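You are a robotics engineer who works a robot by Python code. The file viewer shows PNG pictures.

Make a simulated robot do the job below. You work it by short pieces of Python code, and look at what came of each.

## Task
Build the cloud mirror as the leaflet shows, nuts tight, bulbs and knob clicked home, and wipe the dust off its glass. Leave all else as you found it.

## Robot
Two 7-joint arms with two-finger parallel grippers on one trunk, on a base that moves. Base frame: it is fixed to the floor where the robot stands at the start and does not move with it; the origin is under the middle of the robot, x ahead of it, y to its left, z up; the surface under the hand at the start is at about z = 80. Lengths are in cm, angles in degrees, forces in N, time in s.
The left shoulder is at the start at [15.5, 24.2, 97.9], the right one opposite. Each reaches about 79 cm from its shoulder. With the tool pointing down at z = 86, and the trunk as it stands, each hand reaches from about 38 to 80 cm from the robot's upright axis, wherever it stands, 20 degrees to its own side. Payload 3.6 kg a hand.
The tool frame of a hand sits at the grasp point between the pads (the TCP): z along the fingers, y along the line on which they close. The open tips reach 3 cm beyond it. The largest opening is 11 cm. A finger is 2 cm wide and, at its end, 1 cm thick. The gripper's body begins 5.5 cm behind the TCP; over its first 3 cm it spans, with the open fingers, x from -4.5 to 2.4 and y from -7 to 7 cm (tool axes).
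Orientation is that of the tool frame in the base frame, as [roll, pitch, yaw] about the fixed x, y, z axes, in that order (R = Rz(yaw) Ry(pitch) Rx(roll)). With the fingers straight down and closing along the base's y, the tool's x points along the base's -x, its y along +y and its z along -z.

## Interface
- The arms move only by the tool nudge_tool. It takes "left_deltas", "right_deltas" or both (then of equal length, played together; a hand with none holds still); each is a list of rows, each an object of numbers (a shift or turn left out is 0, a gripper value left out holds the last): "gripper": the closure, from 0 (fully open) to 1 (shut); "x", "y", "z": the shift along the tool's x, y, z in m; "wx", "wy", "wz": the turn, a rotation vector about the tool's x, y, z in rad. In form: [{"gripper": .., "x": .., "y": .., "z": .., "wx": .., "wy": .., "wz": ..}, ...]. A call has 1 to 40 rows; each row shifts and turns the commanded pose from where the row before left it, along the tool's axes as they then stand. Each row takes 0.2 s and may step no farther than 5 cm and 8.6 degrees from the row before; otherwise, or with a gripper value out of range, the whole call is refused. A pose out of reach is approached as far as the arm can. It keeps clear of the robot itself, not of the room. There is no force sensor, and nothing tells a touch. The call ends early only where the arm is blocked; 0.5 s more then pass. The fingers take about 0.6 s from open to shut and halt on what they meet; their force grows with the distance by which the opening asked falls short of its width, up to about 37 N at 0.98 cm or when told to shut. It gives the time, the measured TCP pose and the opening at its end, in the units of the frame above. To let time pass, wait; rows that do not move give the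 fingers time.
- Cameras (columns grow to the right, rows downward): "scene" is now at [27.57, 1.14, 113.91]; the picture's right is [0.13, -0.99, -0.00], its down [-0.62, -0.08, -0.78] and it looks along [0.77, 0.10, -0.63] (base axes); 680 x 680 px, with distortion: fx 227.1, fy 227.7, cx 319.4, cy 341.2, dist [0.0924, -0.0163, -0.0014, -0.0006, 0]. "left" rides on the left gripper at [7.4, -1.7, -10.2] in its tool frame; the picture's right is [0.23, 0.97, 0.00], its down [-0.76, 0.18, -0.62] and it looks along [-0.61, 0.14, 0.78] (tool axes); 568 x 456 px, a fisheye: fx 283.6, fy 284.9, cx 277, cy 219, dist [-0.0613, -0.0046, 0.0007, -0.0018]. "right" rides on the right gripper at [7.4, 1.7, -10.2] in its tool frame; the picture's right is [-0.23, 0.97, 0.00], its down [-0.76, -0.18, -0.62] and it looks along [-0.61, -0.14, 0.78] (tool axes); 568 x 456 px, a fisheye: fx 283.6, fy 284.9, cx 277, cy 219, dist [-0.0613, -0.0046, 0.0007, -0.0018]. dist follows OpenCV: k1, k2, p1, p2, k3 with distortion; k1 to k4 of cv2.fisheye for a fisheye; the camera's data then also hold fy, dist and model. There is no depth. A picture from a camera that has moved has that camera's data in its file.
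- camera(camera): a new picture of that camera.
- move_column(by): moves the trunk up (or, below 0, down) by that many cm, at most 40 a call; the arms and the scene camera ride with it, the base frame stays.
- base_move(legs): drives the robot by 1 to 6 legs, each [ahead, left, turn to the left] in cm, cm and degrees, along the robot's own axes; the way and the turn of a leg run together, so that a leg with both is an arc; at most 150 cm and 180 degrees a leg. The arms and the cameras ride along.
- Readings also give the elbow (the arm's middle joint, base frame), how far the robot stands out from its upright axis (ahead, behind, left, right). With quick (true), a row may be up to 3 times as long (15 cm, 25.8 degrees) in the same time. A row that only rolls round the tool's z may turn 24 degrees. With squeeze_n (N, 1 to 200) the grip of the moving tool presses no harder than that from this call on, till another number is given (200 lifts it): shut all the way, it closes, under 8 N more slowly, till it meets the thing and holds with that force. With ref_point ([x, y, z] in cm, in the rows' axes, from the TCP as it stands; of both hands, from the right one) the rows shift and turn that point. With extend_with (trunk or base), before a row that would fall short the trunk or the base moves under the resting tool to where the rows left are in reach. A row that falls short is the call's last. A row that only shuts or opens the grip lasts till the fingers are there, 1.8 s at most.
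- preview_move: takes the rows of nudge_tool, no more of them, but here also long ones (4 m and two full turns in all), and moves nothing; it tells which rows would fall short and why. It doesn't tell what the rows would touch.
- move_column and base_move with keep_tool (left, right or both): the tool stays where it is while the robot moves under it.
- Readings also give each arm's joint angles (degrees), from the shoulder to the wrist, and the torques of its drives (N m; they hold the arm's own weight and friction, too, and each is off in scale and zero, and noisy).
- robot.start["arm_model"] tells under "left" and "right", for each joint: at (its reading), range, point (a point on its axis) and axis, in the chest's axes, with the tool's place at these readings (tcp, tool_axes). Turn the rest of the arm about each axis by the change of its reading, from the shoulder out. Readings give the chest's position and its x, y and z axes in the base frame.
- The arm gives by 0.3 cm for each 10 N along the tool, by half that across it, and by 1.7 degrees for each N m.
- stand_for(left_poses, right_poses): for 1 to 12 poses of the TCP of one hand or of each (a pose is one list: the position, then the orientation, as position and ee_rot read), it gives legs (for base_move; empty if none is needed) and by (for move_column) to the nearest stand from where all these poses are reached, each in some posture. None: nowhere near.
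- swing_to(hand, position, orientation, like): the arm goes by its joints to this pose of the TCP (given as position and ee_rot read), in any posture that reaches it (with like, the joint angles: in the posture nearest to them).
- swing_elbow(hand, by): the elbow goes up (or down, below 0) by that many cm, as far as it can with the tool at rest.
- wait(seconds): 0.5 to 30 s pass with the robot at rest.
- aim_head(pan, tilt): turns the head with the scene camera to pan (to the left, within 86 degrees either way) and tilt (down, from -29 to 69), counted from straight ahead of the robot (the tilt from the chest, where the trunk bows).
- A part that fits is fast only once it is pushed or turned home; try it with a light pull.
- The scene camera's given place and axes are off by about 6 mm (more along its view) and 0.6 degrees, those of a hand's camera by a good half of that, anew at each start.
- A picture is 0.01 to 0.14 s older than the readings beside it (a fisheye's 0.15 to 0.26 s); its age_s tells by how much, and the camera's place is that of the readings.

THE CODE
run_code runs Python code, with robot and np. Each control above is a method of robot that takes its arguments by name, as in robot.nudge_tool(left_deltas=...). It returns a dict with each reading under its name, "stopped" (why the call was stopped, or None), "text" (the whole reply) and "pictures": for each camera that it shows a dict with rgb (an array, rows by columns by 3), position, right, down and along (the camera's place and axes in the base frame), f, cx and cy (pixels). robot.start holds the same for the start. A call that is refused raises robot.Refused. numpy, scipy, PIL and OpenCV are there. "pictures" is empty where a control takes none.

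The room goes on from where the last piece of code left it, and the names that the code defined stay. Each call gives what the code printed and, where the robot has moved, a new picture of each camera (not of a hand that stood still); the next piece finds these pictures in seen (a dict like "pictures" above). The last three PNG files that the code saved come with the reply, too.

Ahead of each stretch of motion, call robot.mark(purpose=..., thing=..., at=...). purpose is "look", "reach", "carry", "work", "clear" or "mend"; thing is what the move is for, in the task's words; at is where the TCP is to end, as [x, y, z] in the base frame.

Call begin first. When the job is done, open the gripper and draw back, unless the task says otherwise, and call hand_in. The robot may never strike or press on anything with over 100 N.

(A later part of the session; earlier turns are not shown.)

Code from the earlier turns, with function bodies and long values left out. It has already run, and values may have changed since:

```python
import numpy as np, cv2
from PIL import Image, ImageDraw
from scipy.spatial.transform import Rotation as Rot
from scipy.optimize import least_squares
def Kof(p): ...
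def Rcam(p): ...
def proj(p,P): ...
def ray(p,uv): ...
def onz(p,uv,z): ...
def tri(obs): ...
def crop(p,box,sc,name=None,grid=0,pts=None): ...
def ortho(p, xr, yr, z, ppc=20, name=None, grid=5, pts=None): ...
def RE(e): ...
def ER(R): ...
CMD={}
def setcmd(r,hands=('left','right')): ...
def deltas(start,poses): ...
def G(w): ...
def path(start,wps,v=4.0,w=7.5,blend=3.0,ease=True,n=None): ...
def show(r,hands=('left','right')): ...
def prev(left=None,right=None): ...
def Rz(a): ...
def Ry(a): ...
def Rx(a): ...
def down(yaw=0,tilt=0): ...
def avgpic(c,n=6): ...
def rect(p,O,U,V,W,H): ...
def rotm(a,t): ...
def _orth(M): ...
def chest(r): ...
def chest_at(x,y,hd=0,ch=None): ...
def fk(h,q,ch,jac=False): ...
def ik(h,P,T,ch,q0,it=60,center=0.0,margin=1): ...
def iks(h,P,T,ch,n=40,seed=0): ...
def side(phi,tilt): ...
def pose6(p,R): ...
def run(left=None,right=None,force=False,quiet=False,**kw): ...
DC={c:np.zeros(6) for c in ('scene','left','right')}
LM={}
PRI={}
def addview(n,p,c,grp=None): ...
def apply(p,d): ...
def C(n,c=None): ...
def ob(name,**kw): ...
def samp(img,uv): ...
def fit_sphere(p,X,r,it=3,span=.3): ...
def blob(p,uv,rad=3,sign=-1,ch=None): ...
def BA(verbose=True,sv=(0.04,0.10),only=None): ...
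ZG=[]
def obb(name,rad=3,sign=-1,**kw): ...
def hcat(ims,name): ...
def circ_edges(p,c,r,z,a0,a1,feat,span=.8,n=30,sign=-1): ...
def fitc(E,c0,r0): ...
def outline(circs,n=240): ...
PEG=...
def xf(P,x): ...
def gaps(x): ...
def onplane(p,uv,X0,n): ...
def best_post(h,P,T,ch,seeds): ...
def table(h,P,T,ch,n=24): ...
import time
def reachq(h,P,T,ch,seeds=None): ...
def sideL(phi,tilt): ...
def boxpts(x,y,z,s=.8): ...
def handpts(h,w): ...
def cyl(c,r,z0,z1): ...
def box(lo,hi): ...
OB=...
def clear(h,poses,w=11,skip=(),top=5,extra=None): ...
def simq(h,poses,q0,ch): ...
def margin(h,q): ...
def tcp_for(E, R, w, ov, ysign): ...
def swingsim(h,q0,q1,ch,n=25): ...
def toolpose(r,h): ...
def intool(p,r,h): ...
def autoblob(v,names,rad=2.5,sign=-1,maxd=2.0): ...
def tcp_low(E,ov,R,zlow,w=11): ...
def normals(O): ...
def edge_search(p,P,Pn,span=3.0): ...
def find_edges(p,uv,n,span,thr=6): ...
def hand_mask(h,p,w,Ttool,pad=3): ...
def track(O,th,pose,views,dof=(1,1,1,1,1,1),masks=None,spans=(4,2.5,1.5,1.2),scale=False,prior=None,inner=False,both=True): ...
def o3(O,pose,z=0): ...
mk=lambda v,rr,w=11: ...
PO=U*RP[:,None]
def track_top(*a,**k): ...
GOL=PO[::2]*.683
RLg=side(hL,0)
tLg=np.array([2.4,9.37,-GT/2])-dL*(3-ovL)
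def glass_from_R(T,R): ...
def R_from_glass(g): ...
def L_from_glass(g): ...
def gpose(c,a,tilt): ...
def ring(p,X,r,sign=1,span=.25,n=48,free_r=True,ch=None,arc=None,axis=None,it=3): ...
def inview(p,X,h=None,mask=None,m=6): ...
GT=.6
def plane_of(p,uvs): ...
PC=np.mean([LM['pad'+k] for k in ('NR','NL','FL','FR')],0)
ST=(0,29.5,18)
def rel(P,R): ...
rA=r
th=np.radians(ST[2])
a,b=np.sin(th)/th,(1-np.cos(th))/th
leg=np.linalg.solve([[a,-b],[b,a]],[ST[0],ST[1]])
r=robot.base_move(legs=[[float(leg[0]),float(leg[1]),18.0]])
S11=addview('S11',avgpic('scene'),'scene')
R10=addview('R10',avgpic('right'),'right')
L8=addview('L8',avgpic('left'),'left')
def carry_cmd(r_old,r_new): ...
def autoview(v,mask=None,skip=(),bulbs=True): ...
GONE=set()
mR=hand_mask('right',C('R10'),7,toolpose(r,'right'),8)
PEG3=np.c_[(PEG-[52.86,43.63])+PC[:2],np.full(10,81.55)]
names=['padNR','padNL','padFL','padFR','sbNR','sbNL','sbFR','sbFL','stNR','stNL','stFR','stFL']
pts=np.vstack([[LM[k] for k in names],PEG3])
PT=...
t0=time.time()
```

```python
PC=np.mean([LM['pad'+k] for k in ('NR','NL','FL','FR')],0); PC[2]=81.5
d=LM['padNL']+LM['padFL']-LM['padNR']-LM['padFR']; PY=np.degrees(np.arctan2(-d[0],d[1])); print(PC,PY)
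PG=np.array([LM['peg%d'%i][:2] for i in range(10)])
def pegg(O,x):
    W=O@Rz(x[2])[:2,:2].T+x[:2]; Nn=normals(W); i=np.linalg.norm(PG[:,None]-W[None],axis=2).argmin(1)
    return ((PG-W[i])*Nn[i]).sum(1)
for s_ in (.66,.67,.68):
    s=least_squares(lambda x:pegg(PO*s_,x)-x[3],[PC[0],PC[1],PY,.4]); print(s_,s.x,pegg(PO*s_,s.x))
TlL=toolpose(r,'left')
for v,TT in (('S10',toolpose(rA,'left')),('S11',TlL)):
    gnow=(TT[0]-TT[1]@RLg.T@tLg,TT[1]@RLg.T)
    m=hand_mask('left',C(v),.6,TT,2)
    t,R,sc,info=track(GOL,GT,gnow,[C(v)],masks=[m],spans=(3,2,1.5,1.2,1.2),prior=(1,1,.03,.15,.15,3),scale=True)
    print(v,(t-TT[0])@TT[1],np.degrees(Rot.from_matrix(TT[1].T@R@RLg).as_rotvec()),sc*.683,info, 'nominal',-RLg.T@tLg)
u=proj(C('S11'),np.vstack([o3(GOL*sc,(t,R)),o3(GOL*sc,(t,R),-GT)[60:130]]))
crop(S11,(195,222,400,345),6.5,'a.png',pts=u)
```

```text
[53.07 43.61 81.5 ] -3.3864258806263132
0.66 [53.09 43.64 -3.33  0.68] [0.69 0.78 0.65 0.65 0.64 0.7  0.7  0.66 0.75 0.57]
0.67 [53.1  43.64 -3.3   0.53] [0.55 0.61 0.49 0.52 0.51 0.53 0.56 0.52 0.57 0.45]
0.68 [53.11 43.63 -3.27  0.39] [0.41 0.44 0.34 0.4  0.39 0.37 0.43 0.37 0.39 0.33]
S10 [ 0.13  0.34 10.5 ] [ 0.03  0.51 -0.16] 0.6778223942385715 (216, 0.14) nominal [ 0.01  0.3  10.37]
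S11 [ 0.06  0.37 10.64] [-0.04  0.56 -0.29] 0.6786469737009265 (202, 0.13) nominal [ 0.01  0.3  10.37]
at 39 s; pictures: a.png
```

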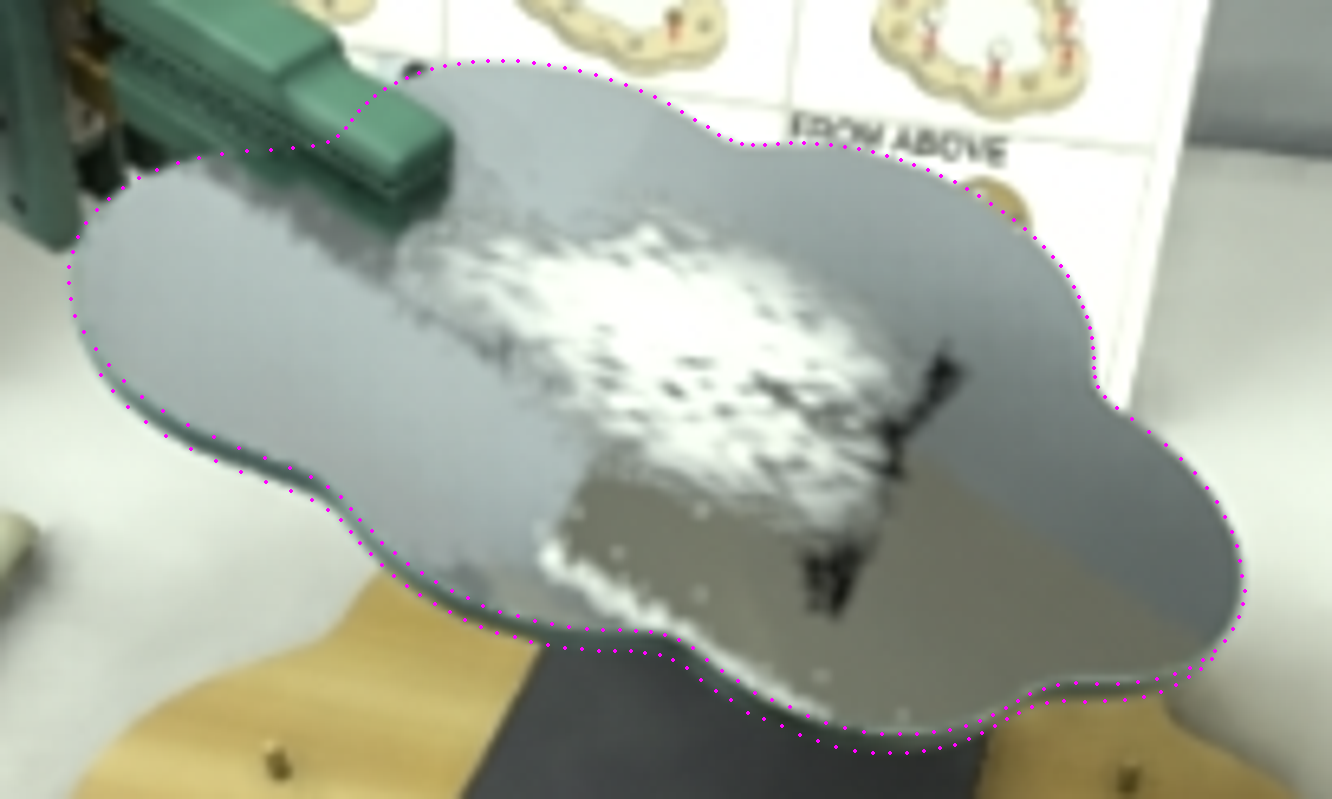

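```python
GOL=PO[::2]*.68
SEAT=(np.array([53.11,43.63,82.52]),Rz(-3.27))
GL_in=(np.array([.1,.32,10.57]),Ry(.53)@RLg.T)      # glass in the left tool frame
dG=GL_in[1].T@np.array([0,0,1.]); dG[2]=0; dG/=np.linalg.norm(dG); dW=SEAT[1]@dG; latW=np.array([-dW[1],dW[0],0]); hW=np.degrees(np.arctan2(dW[1],dW[0]))
s_=GOL@dG[:2]; F=np.r_[GOL[s_.argmax()],-GT]; FW=SEAT[0]+SEAT[1]@F
print('heading',hW,'F',F,FW,'lat',F[:2]@[-dG[1],dG[0]])
def gtilt(th,h=0,back=.07,lat=0,yaw=0):
    R=Rot.from_rotvec(latW*np.radians(th)).as_matrix()@Rz(yaw)@SEAT[1]; P=FW-dW*back+latW*lat; P[2]=81.5+h
    return P-R@F,R
def L_of(g): R=g[1]@GL_in[1].T; return g[0]-R@GL_in[0],R
gA=gtilt(14.5,1.4); TA,RA=L_of(gA); print(TA,ER(RA),RA[:,2])
for k in ('stNR','stNL','stFR','stFL'): OB[k]=cyl(LM[k],.3,80,84.6)
for i in range(10): OB['peg%d'%i]=cyl(LM['peg%d'%i],.3,80,82.5)
from matplotlib.path import Path as MPath
```

```text
heading -108.20000000000002 F [ -2.12 -12.    -0.6 ] [50.31 31.77 81.92] lat 1.0472056310323048
[56.09 53.02 88.86] [104.5   0.  -18.2] [-0.3  -0.92 -0.25]
Traceback (most recent call last):
  File "code53", line 15, in <module>
    from matplotlib.path import Path as MPath
ModuleNotFoundError: No module named 'matplotlib'
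at 39 s; pictures: none, as the robot has not moved
```

```python
def inpoly(O,P): 
    c=(O*1000).astype(np.int32); return np.array([cv2.pointPolygonTest(c,(float(p[0]*1000),float(p[1]*1000)),True)/1000 for p in P])
OB['plate']=lambda P: np.where(np.hypot(P[:,0]-53,P[:,1]-43.6)<18.5,P[:,2]-81.5,np.maximum(P[:,2]-81.5,np.hypot(P[:,0]-53,P[:,1]-43.6)-18.5))
OB['cloth']=box([47,64,80],[61,78,82.5])
heldL=o3(GOL[::3],GL_in,-GT)
TV,RV=np.array([53.5,35,96.]),Rx(12)@down(90)
N=9
pl=path(CMD['left'],[(TA,RA)],n=N); pr=path(CMD['right']+[G(7)],[(TV+[0,-6,2],RV,0),(TV,RV,0)],n=N)
print(clear('left',pl,w=.6,extra=heldL)); print(clear('right',pr))
dm=[np.linalg.norm((np.vstack(list(handpts('right',11).values()))@b[1].T+b[0])[::5,None]-(np.vstack([heldL,np.vstack(list(handpts('left',.6).values()))[::9]])@a[1].T+a[0])[None],axis=2).min() for a,b in zip(pl,pr)]; print(np.round(dm,1))
assert min(dm)>3
robot.mark(purpose='carry',thing='glass',at=TA.tolist())
r=run(left=pl,right=pr)
def snap(tag,cams=('left','right','scene'),n=4):
    return [addview(c[0].upper()+tag,avgpic(c,n),c) for c in cams]
L12,R12,S12=snap('12')
TlL=toolpose(r,'left'); gnow=(TlL[0]+TlL[1]@GL_in[0],TlL[1]@GL_in[1])
pts=np.vstack([[LM[k] for k in names],[LM['peg%d'%i] for i in range(10)],o3(GOL,gnow)])
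crop(R12,(140,0,430,270),4.2,'a.png',grid=10,pts=proj(C('R12'),pts))
crop(S12,(195,270,415,420),6,'b.png',pts=proj(C('S12'),pts))
im=crop(L12,(100,0,330,270),4.2,pts=proj(C('L12'),pts)); im.rotate(90,expand=True).save('c.png')
```

```text
[(('held', 'peg8'), (0.53, 8)), (('held', 'peg7'), (0.99, 8)), (('held', 'plate'), (1.41, 8)), (('held', 'stNR'), (1.43, 6)), (('body', 'cloth'), (1.69, 8))]
[(('tip', 'stFR'), (8.36, 8)), (('tip', 'stNR'), (8.38, 8)), (('tip', 'peg6'), (10.37, 8)), (('finger', 'stFR'), (10.44, 8)), (('finger', 'stNR'), (10.45, 8))]
[15.8 13.7 12.  10.7 10.   9.3  8.6  8.3  8.2]
t 41.4 stopped None
left [56.0, 52.89, 88.75] [104.4, 0.0, -18.2] w 0.56 q [110.7, 21.2, -97.1, 53.7, -48.0, 112.1, -44.3] cmd-meas [0.09 0.13 0.11] [ 0.1 -0.  -0. ]
right [53.55, 35.16, 95.99] [179.8, 11.8, -90.2] w 11.02 q [137.6, 37.2, -90.8, 106.2, -98.6, 104.4, 145.7] cmd-meas [-0.05 -0.16  0.01] [ 0.2 -0.2  0.2]
at 41 s; pictures: scene, right, left, a.png, b.png, c.png
```

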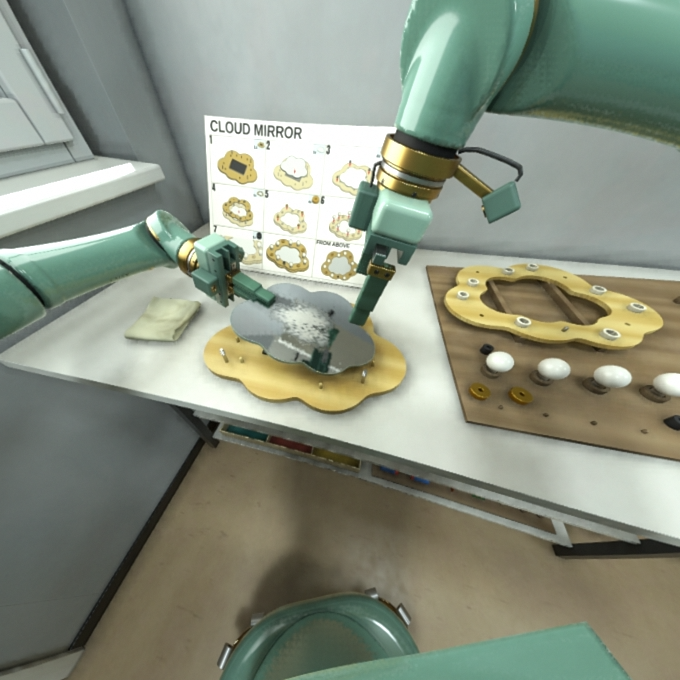

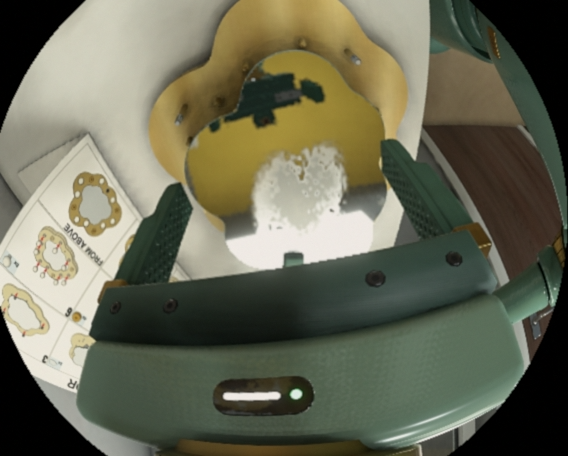

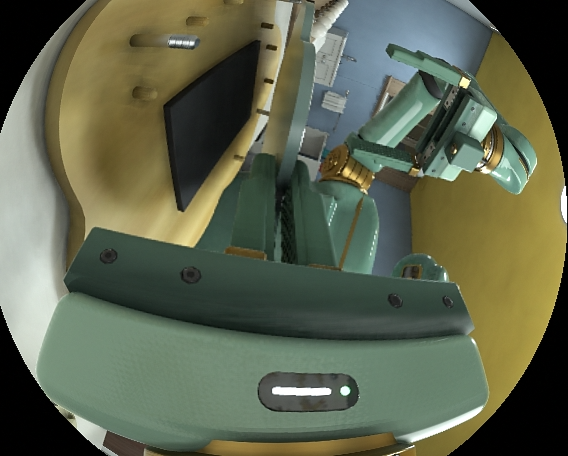

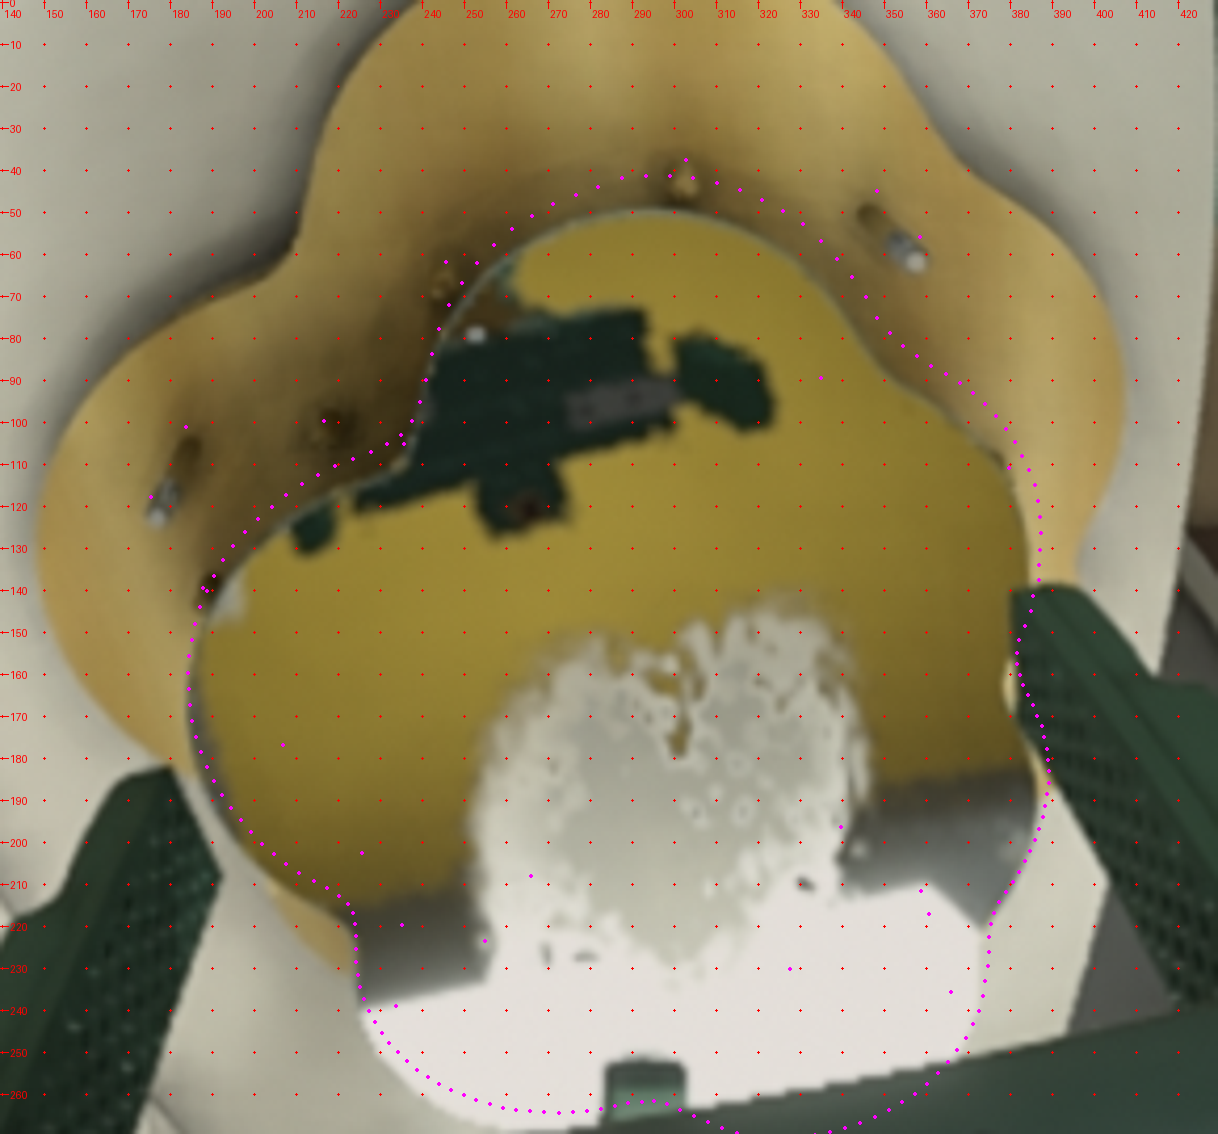

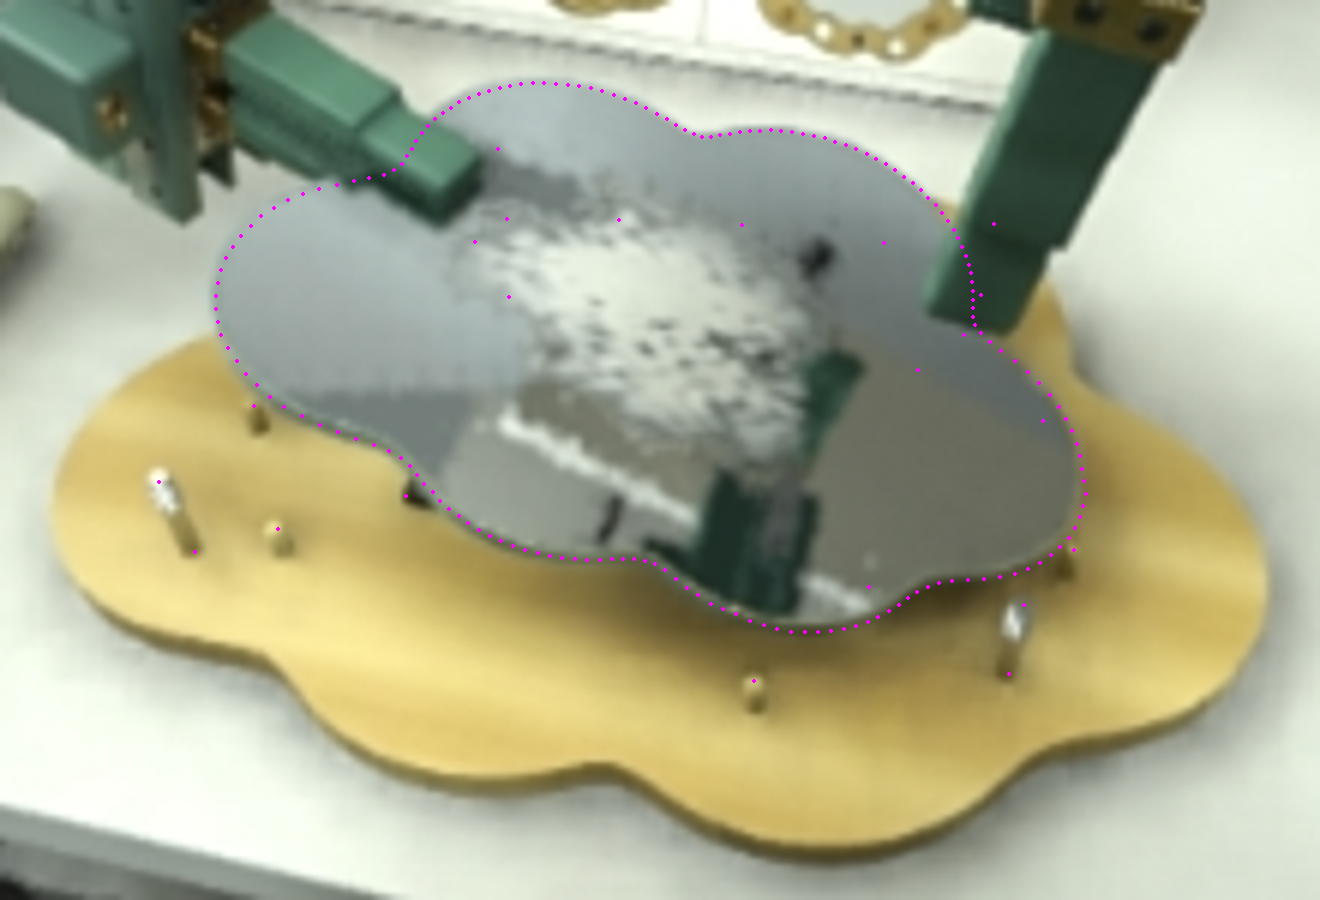

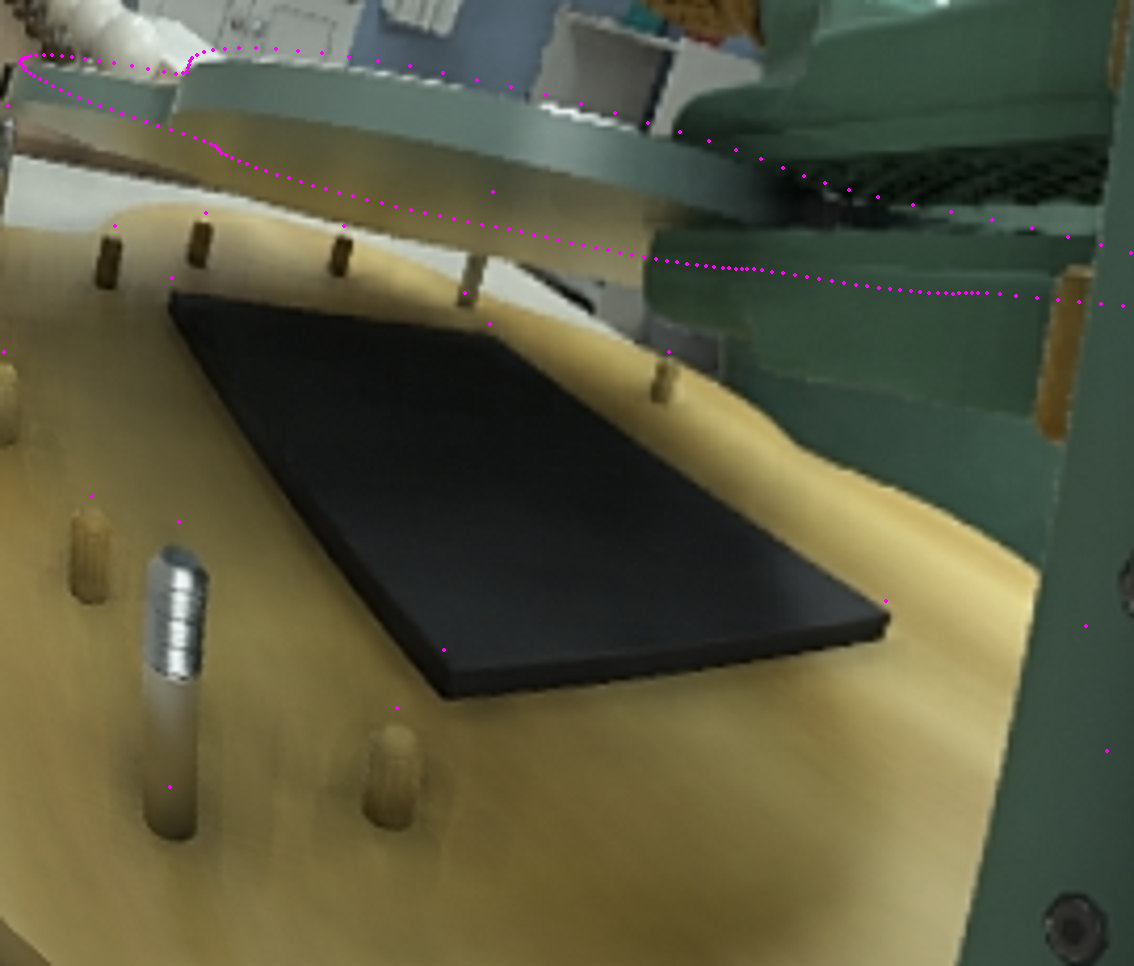

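```python
for c,old in (('right',R12),('left',L12),('scene',S12)):
    o=robot.camera(camera=c); p=o['pictures'][c]
    a=old['rgb'].astype(np.float32).mean(2)[:230]; b=p['rgb'].astype(np.float32).mean(2)[:230]
    print(c,o.get('clock'),p['age_s'],old['age_s'],np.array(p['position'])-old['position'],np.degrees(Rot.from_matrix(Rcam(p)@Rcam(old).T).as_rotvec()),cv2.phaseCorrelate(a,b),np.abs(a-b).mean())
    if c=='right': pR=p
    if c=='left': pL=p
print(o['text'][:300])
hcat([crop(apply(pR,DC['right']),(270,20,400,100),5,pts=proj(apply(pR,DC['right']),pts)),crop(pL,(120,20,220,110),5,pts=proj(apply(pL,DC['left']),pts))],'a.png')
print(intool(pR,r,'right')['position'],intool(pL,r,'left')['position'])
```

```text
right None 0.238 0.238 [0. 0. 0.] [0. 0. 0.] ((-0.0032920831855562938, 0.0019749861174744865), 0.9928481137311017) 5.549944
left None 0.197 0.197 [0. 0. 0.] [0. 0. 0.] ((0.0022849535675959487, 0.0014066123944047604), 0.9991296171107226) 4.9966345
scene None 0.098 0.098 [0. 0. 0.] [0. 0. 0.] ((0.001181999629807251, -0.0035899237530259143), 0.9903093886375427) 0.6251897
taken
[  7.41   1.66 -10.19] [  7.46  -1.82 -10.12]
at 41 s; pictures: a.png
```

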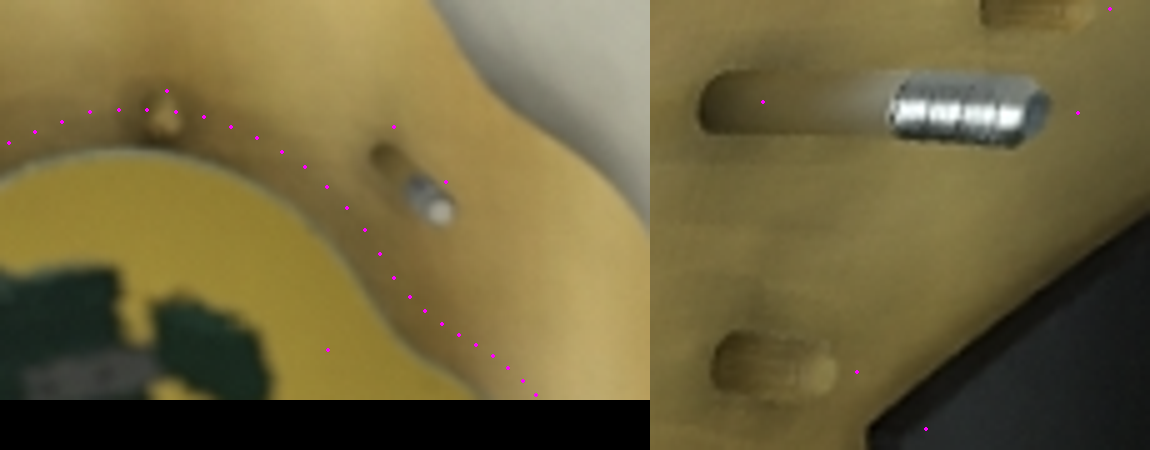

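```python
r=robot.wait(seconds=0.5); show(r)
L12,R12,S12=snap('12')
TlL=toolpose(r,'left'); TrR=toolpose(r,'right'); gnow=(TlL[0]+TlL[1]@GL_in[0],TlL[1]@GL_in[1])
pts=np.vstack([[LM[k] for k in names],[LM['peg%d'%i] for i in range(10)],o3(GOL,gnow)])
crop(R12,(140,0,430,270),4.2,'a.png',grid=10,pts=proj(C('R12'),pts))
im=crop(L12,(100,0,330,270),4.2,pts=proj(C('L12'),pts)); im.rotate(90,expand=True).save('c.png')
```

```text
t 41.9 stopped None
left [56.0, 52.9, 88.77] [104.5, 0.0, -18.2] w 0.56 q [110.7, 21.2, -97.1, 53.7, -48.0, 112.1, -44.3] cmd-meas [0.09 0.12 0.09] [-0.  0. -0.]
right [53.54, 35.15, 95.98] [179.8, 11.9, -90.2] w 11.02 q [137.6, 37.3, -90.8, 106.2, -98.6, 104.4, 145.8] cmd-meas [-0.04 -0.15  0.02] [ 0.1 -0.2  0.2]
at 42 s; pictures: scene, a.png, c.png
```

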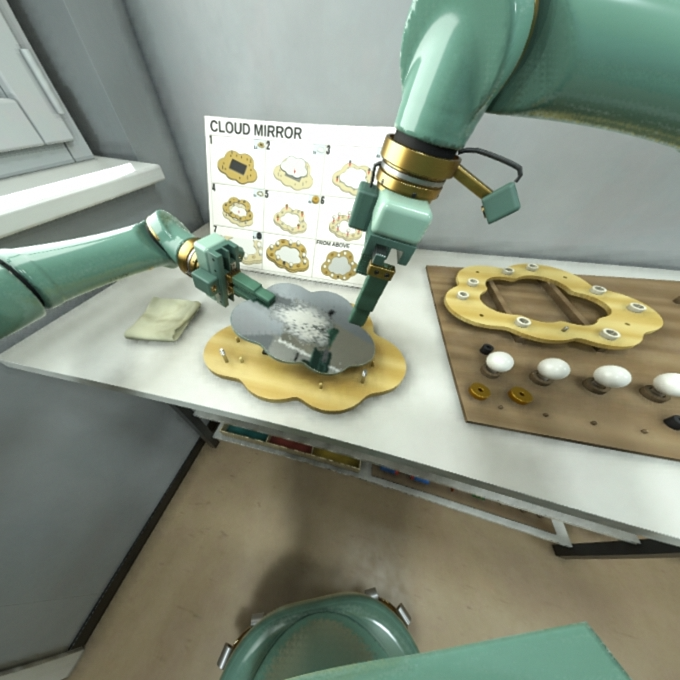

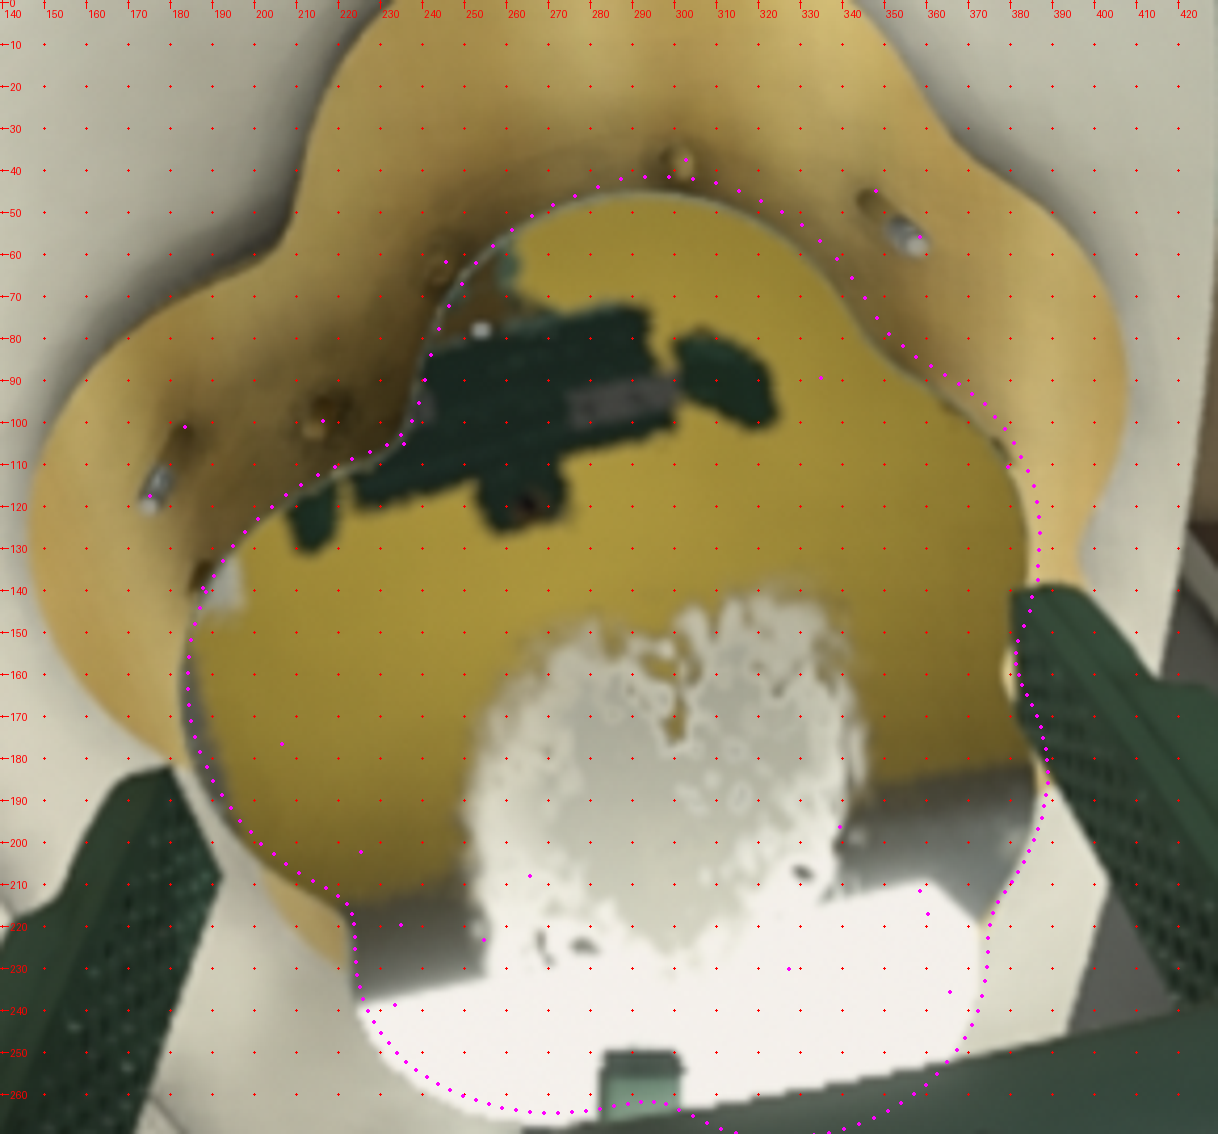

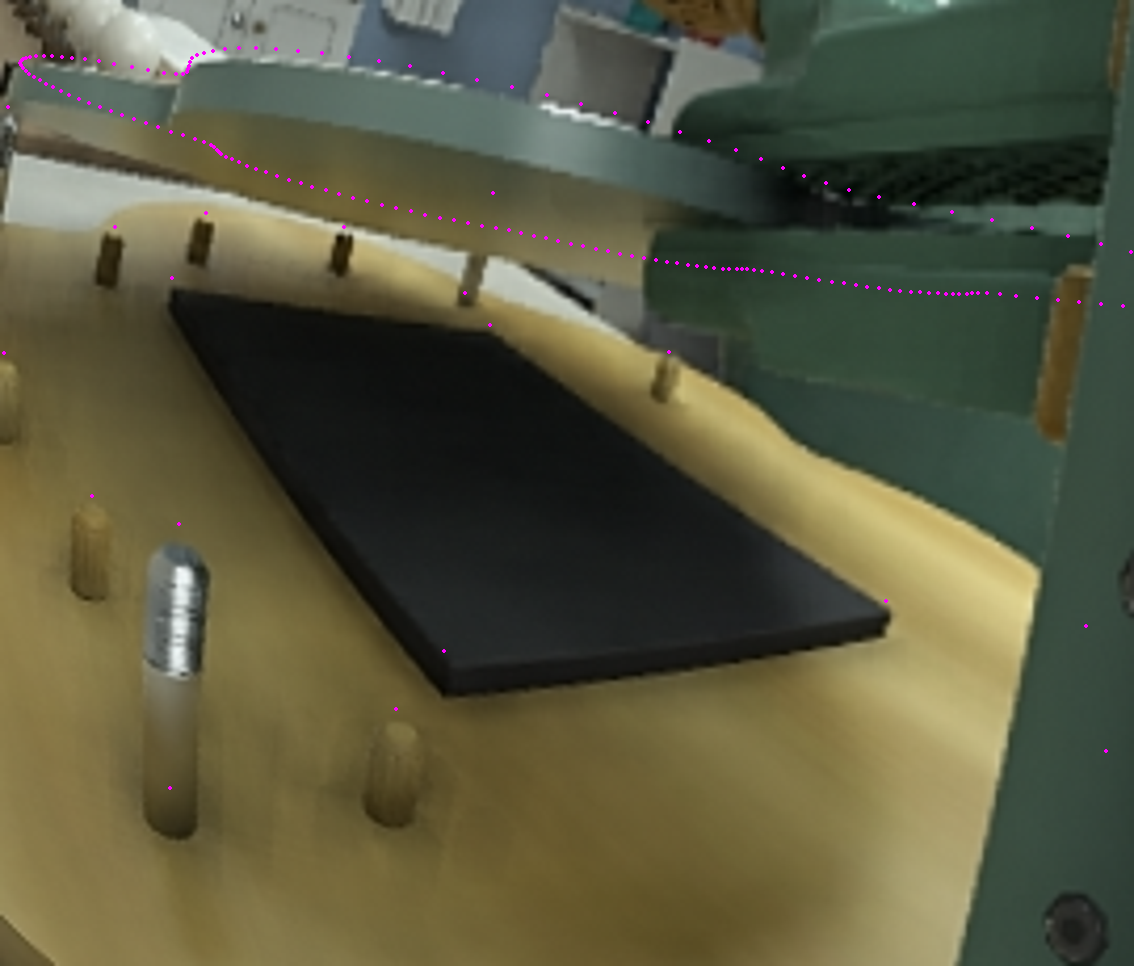

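```python
crop(L12,(120,10,285,220),5.5,'a.png',grid=10)
im=np.array(Image.open('a.png')).astype(float); Image.fromarray(np.clip(255*(im/255)**.7,0,255).astype(np.uint8)).save('a.png')
crop(R12,(165,25,370,145),6.5,'b.png',grid=10)
im=np.array(Image.open('b.png')).astype(float); Image.fromarray(np.clip(255*(im/255)**.7,0,255).astype(np.uint8)).save('b.png')
```

```text
at 42 s; pictures: a.png, b.png
```

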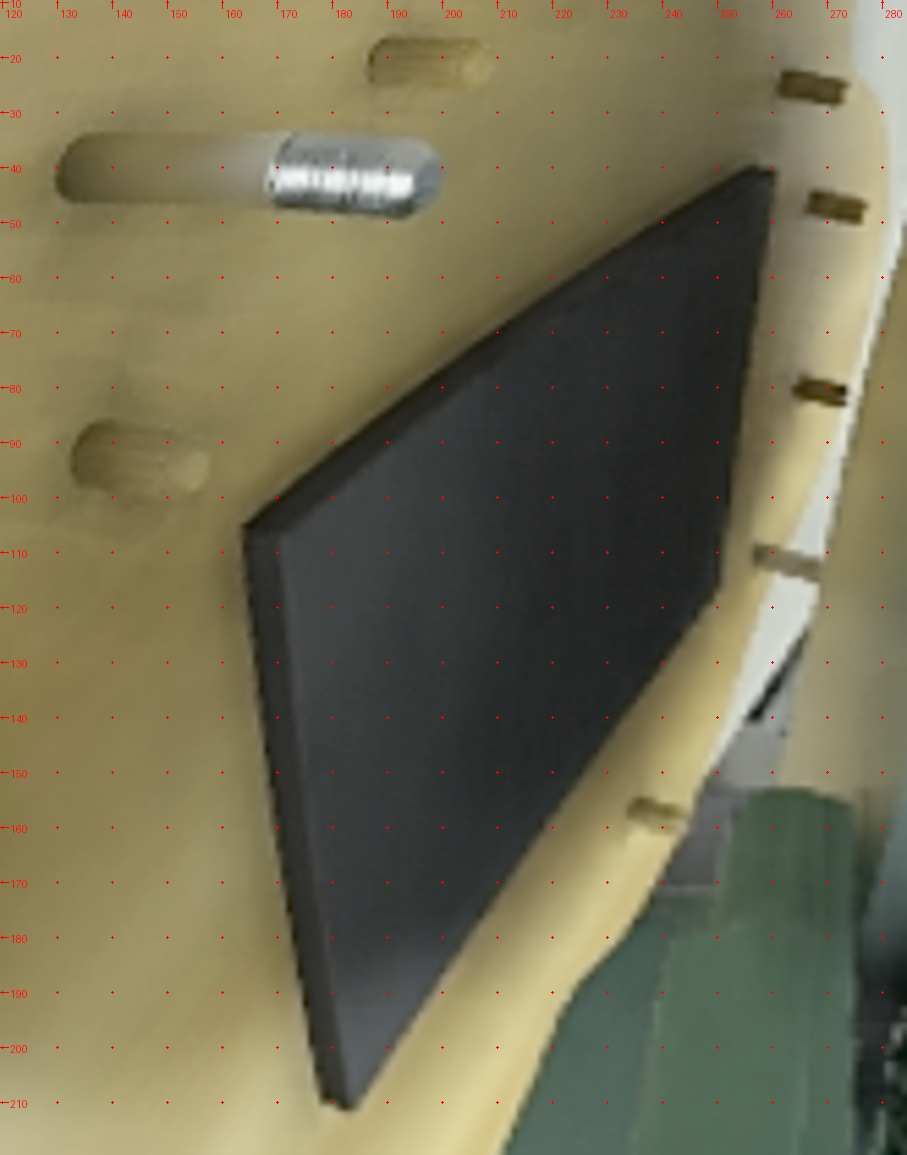

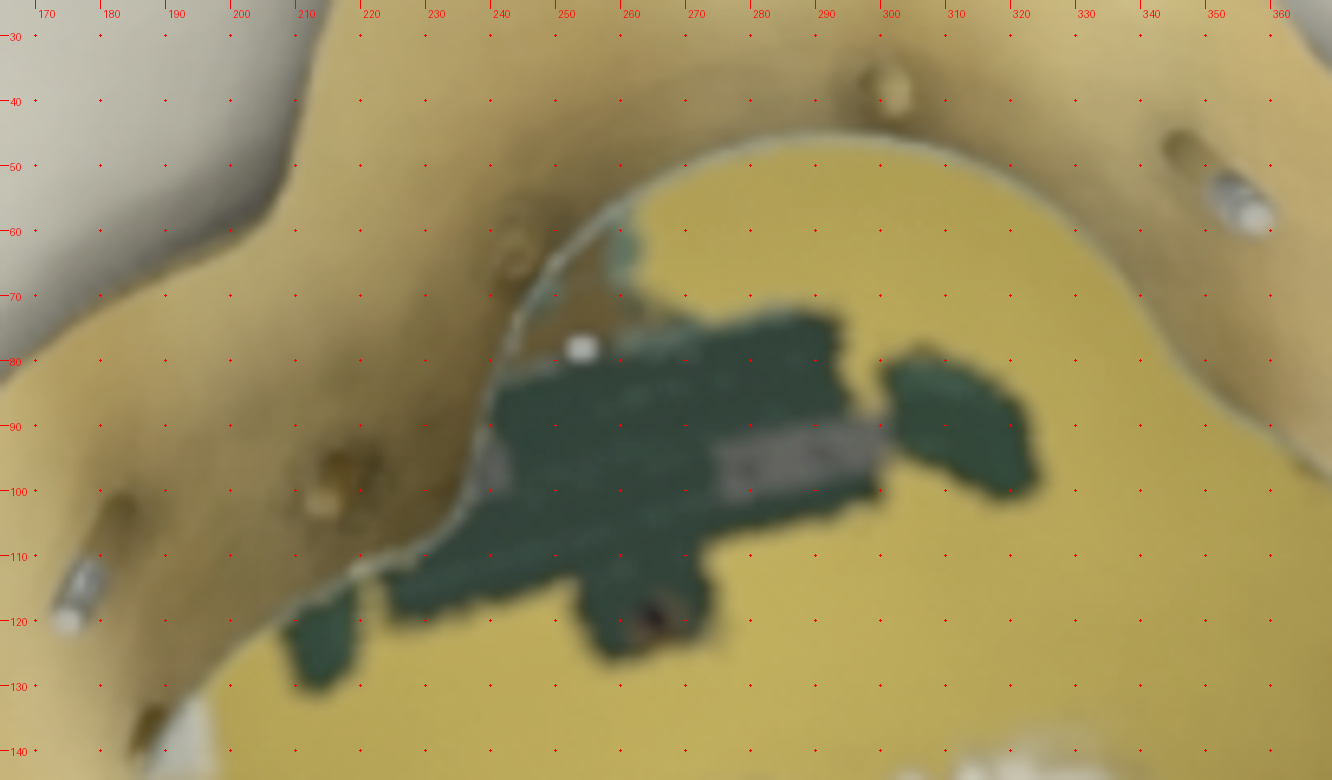

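```python
for k,u in dict(padFL=(170.5,107),padNL=(184,211.5),padFR=(260.7,40.3),padNR=(250.5,118.3),stFL=(197.3,42.3),sbFL=(133.5,40.2),peg2=(155.3,95.3),peg3=(207.3,21.3),peg6=(273.3,26.3),peg7=(277,48),peg8=(273.7,81.3),peg9=(243.3,158.6),sbNR=(257,110.7)).items(): ob(k,L12=u)
for k,u in dict(stNR=(357.5,58),sbNR=(346.3,47.3),stFR=(175,120),sbFR=(183.3,102.7),peg8=(302.3,39.5),peg7=(244,64),peg6=(214.3,101.8)).items(): ob(k,R12=u)
autoview('S12',skip=['bulb3']); autoview('S11',skip=['bulb3']+[k for k in LM if k[:4] in('sock','hole') and k!='holeNL'])
BA(only=['sb','st','peg','pad'],sv=(.07,.12))
def seat():
    global PG,SEAT,PC,PY
    PG=np.array([LM['peg%d'%i][:2] for i in range(10)])
    s=least_squares(lambda x:pegg(PO*.68,x)-x[3],[53.1,43.6,-3.3,.4]); print('seat',s.x,pegg(PO*.68,s.x))
    SEAT=(np.array([s.x[0],s.x[1],LM['padNR'][2]+GT]),Rz(s.x[2]))
seat()
mR=hand_mask('right',C('R12'),11,TrR,3)|hand_mask('left',C('R12'),.6,TlL,3); mS=hand_mask('right',C('S12'),11,TrR,2)|hand_mask('left',C('S12'),.6,TlL,2); mL=hand_mask('left',C('L12'),.6,TlL,3)
for vs,ms in ((['R12','S12'],[mR,mS]),(['R12','S12','L12'],[mR,mS,mL])):
    t,R,sc,info=track(GOL,GT,gnow,[C(v) for v in vs],masks=ms,spans=(3,2,1.5,1.2,1.2),prior=(.5,.5,.2,.4,.4,1))
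    print(vs,t-gA[0],np.degrees(Rot.from_matrix(R@gA[1].T).as_rotvec()),info,'in tool',(t-TlL[0])@TlL[1])
gm=(t,R)
pts=o3(GOL,gm)
crop(R12,(170,25,400,270),4.5,'a.png',pts=proj(C('R12'),pts))
crop(S12,(220,275,390,385),7,'b.png',pts=proj(C('S12'),pts))
im=crop(L12,(240,0,330,200),5.5,pts=proj(C('L12'),np.vstack([pts,o3(GOL,gm,-GT)]))); im.rotate(90,expand=True).save('c.png')
```

```text
S12 bulb0(-0.4,-0.0) bulb1(-0.4,-0.0) bulb2(-0.6,-0.0) holeNL(-0.7,-0.1) holeNR(-0.8,-0.1) holeFL(-0.7,0.0) nut0(-0.5,-0.1) nut1(-0.1,-0.1)
S11 bulb0(0.1,0.0) bulb1(0.2,0.0) bulb2(0.1,0.1) holeNL(-0.1,0.0) nut0(0.2,0.1) nut1(0.4,0.0)
scene [ 0.05 -0.04 -0.65  0.33  0.22 -0.54] +- [0.05 0.07 0.06 0.08 0.06 0.06]
left [ 0.02  0.29  0.02 -0.14  0.    0.22] +- [0.05 0.05 0.05 0.08 0.07 0.07]
right [-0.22  0.03 -0.01 -0.3   0.2   0.21] +- [0.05 0.05 0.05 0.08 0.07 0.07]
L0 24 rms 0.34 [-0.03  0.01 -0.01  0.   -0.03 -0.02] [('sockNR', (np.float64(0.4), np.float64(1.6)))]
L1 1 rms 0.13 [ 0.01  0.03  0.04 -0.08  0.03 -0.01] []
L12 13 rms 0.37 [ 0.1  -0.06  0.05 -0.02  0.03  0.07] [('padNR', (np.float64(-0.2), np.float64(-1.5)))]
L2 32 rms 0.30 [-0.06 -0.01  0.1  -0.03  0.01  0.02] [('stFL', (np.float64(-1.2), np.float64(0.2)))]
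L3 6 rms 0.19 [-0.02 -0.04 -0.06  0.09 -0.02  0.01] []
L7 5 rms 0.07 [ 0.03 -0.01 -0.02  0.02  0.06  0.06] []
L8 13 rms 0.26 [-0.02  0.11 -0.1  -0.01 -0.09 -0.08] []
R0 10 rms 0.18 [-0.02  0.02 -0.01 -0.06 -0.14  0.03] []
R1 23 rms 0.15 [-0.05 -0.1   0.    0.03  0.05  0.  ] []
R10 19 rms 0.25 [ 0.    0.07  0.02 -0.01  0.04 -0.06] []
R12 7 rms 0.26 [ 0.03 -0.06 -0.04  0.08  0.06  0.01] []
R2 7 rms 0.22 [ 0.   -0.04  0.01  0.02  0.04  0.08] []
R7 7 rms 0.14 [ 0.04  0.09  0.03 -0.11  0.03  0.03] []
R9 7 rms 0.08 [-0.03  0.02 -0.02 -0.02 -0.03 -0.05] []
S0 16 rms 0.29 [ 0.01 -0.01 -0.03 -0.   -0.03  0.02] [('trayNL', (np.float64(-1.4), np.float64(-0.2)))]
S1 32 rms 0.30 [ 0.   -0.01 -0.02 -0.01  0.02  0.01] [('trayNL', (np.float64(-1.7), np.float64(-0.8)))]
S10 11 rms 0.09 [-0.02  0.   -0.03 -0.    0.01 -0.01] []
S11 16 rms 0.24 [-0.01 -0.01  0.03 -0.01  0.   -0.02] []
S12 8 rms 0.09 [0.   0.   0.02 0.03 0.04 0.03] []
S2 5 rms 0.05 [ 0.01  0.01  0.02 -0.   -0.   -0.  ] []
S3 32 rms 0.23 [ 0.    0.03  0.02  0.04 -0.02 -0.04] [('tableFR', (np.float64(1.1), np.float64(-0.2)))]
S4 15 rms 0.11 [-0.   -0.01 -0.01 -0.01 -0.01 -0.03] []
padNR [48.24 37.   81.91] +- [0.04 0.04 0.05] 7
padNL [49.04 50.84 81.91] +- [0.05 0.05 0.05] 6
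padFL [57.94 50.4  81.92] +- [0.04 0.05 0.05] 5
padFR [57.1  36.47 81.9 ] +- [0.04 0.05 0.05] 5
sbNR [46.45 33.01 81.41] +- [0.04 0.04 0.05] 7
sbNL [46.32 56.18 81.44] +- [0.05 0.06 0.05] 5
sbFR [61.56 34.66 81.42] +- [0.04 0.05 0.05] 5
sbFL [62.48 51.94 81.39] +- [0.05 0.06 0.05] 3
stNR [46.5  33.04 84.52] +- [0.04 0.04 0.05] 7
stNL [46.37 56.25 84.48] +- [0.05 0.07 0.06] 4
stFR [61.59 34.68 84.51] +- [0.05 0.05 0.05] 4
stFL [62.43 51.79 84.49] +- [0.04 0.06 0.05] 4
peg0 [46.83 53.66 82.46] +- [0.05 0.06 0.05] 4
peg1 [51.13 56.26 82.47] +- [0.05 0.06 0.05] 4
peg2 [59.83 52.12 82.48] +- [0.04 0.05 0.05] 3
peg3 [61.98 47.52 82.46] +- [0.04 0.05 0.05] 3
peg4 [62.5  43.24 82.47] +- [0.07 0.06 0.06] 1
peg5 [62.44 38.22 82.47] +- [0.07 0.06 0.06] 1
peg6 [58.42 35.14 82.47] +- [0.04 0.05 0.05] 4
peg7 [55.04 32.49 82.46] +- [0.04 0.04 0.05] 4
peg8 [50.16 31.46 82.47] +- [0.04 0.04 0.05] 6
peg9 [44.34 39.58 82.44] +- [0.05 0.05 0.05] 4
seat [53.14 43.69 -3.25  0.4 ] [0.43 0.47 0.35 0.42 0.39 0.37 0.45 0.4  0.41 0.33]
['R12', 'S12'] [ 0.09  0.02 -0.01] [-0.02  0.04  0.5 ] (240, 0.24) in tool [ 0.23  0.35 10.37]
['R12', 'S12', 'L12'] [ 0.09  0.01 -0.01] [0.07 0.06 0.57] (319, 0.27) in tool [ 0.23  0.35 10.38]
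at 42 s; pictures: a.png, b.png, c.png
```

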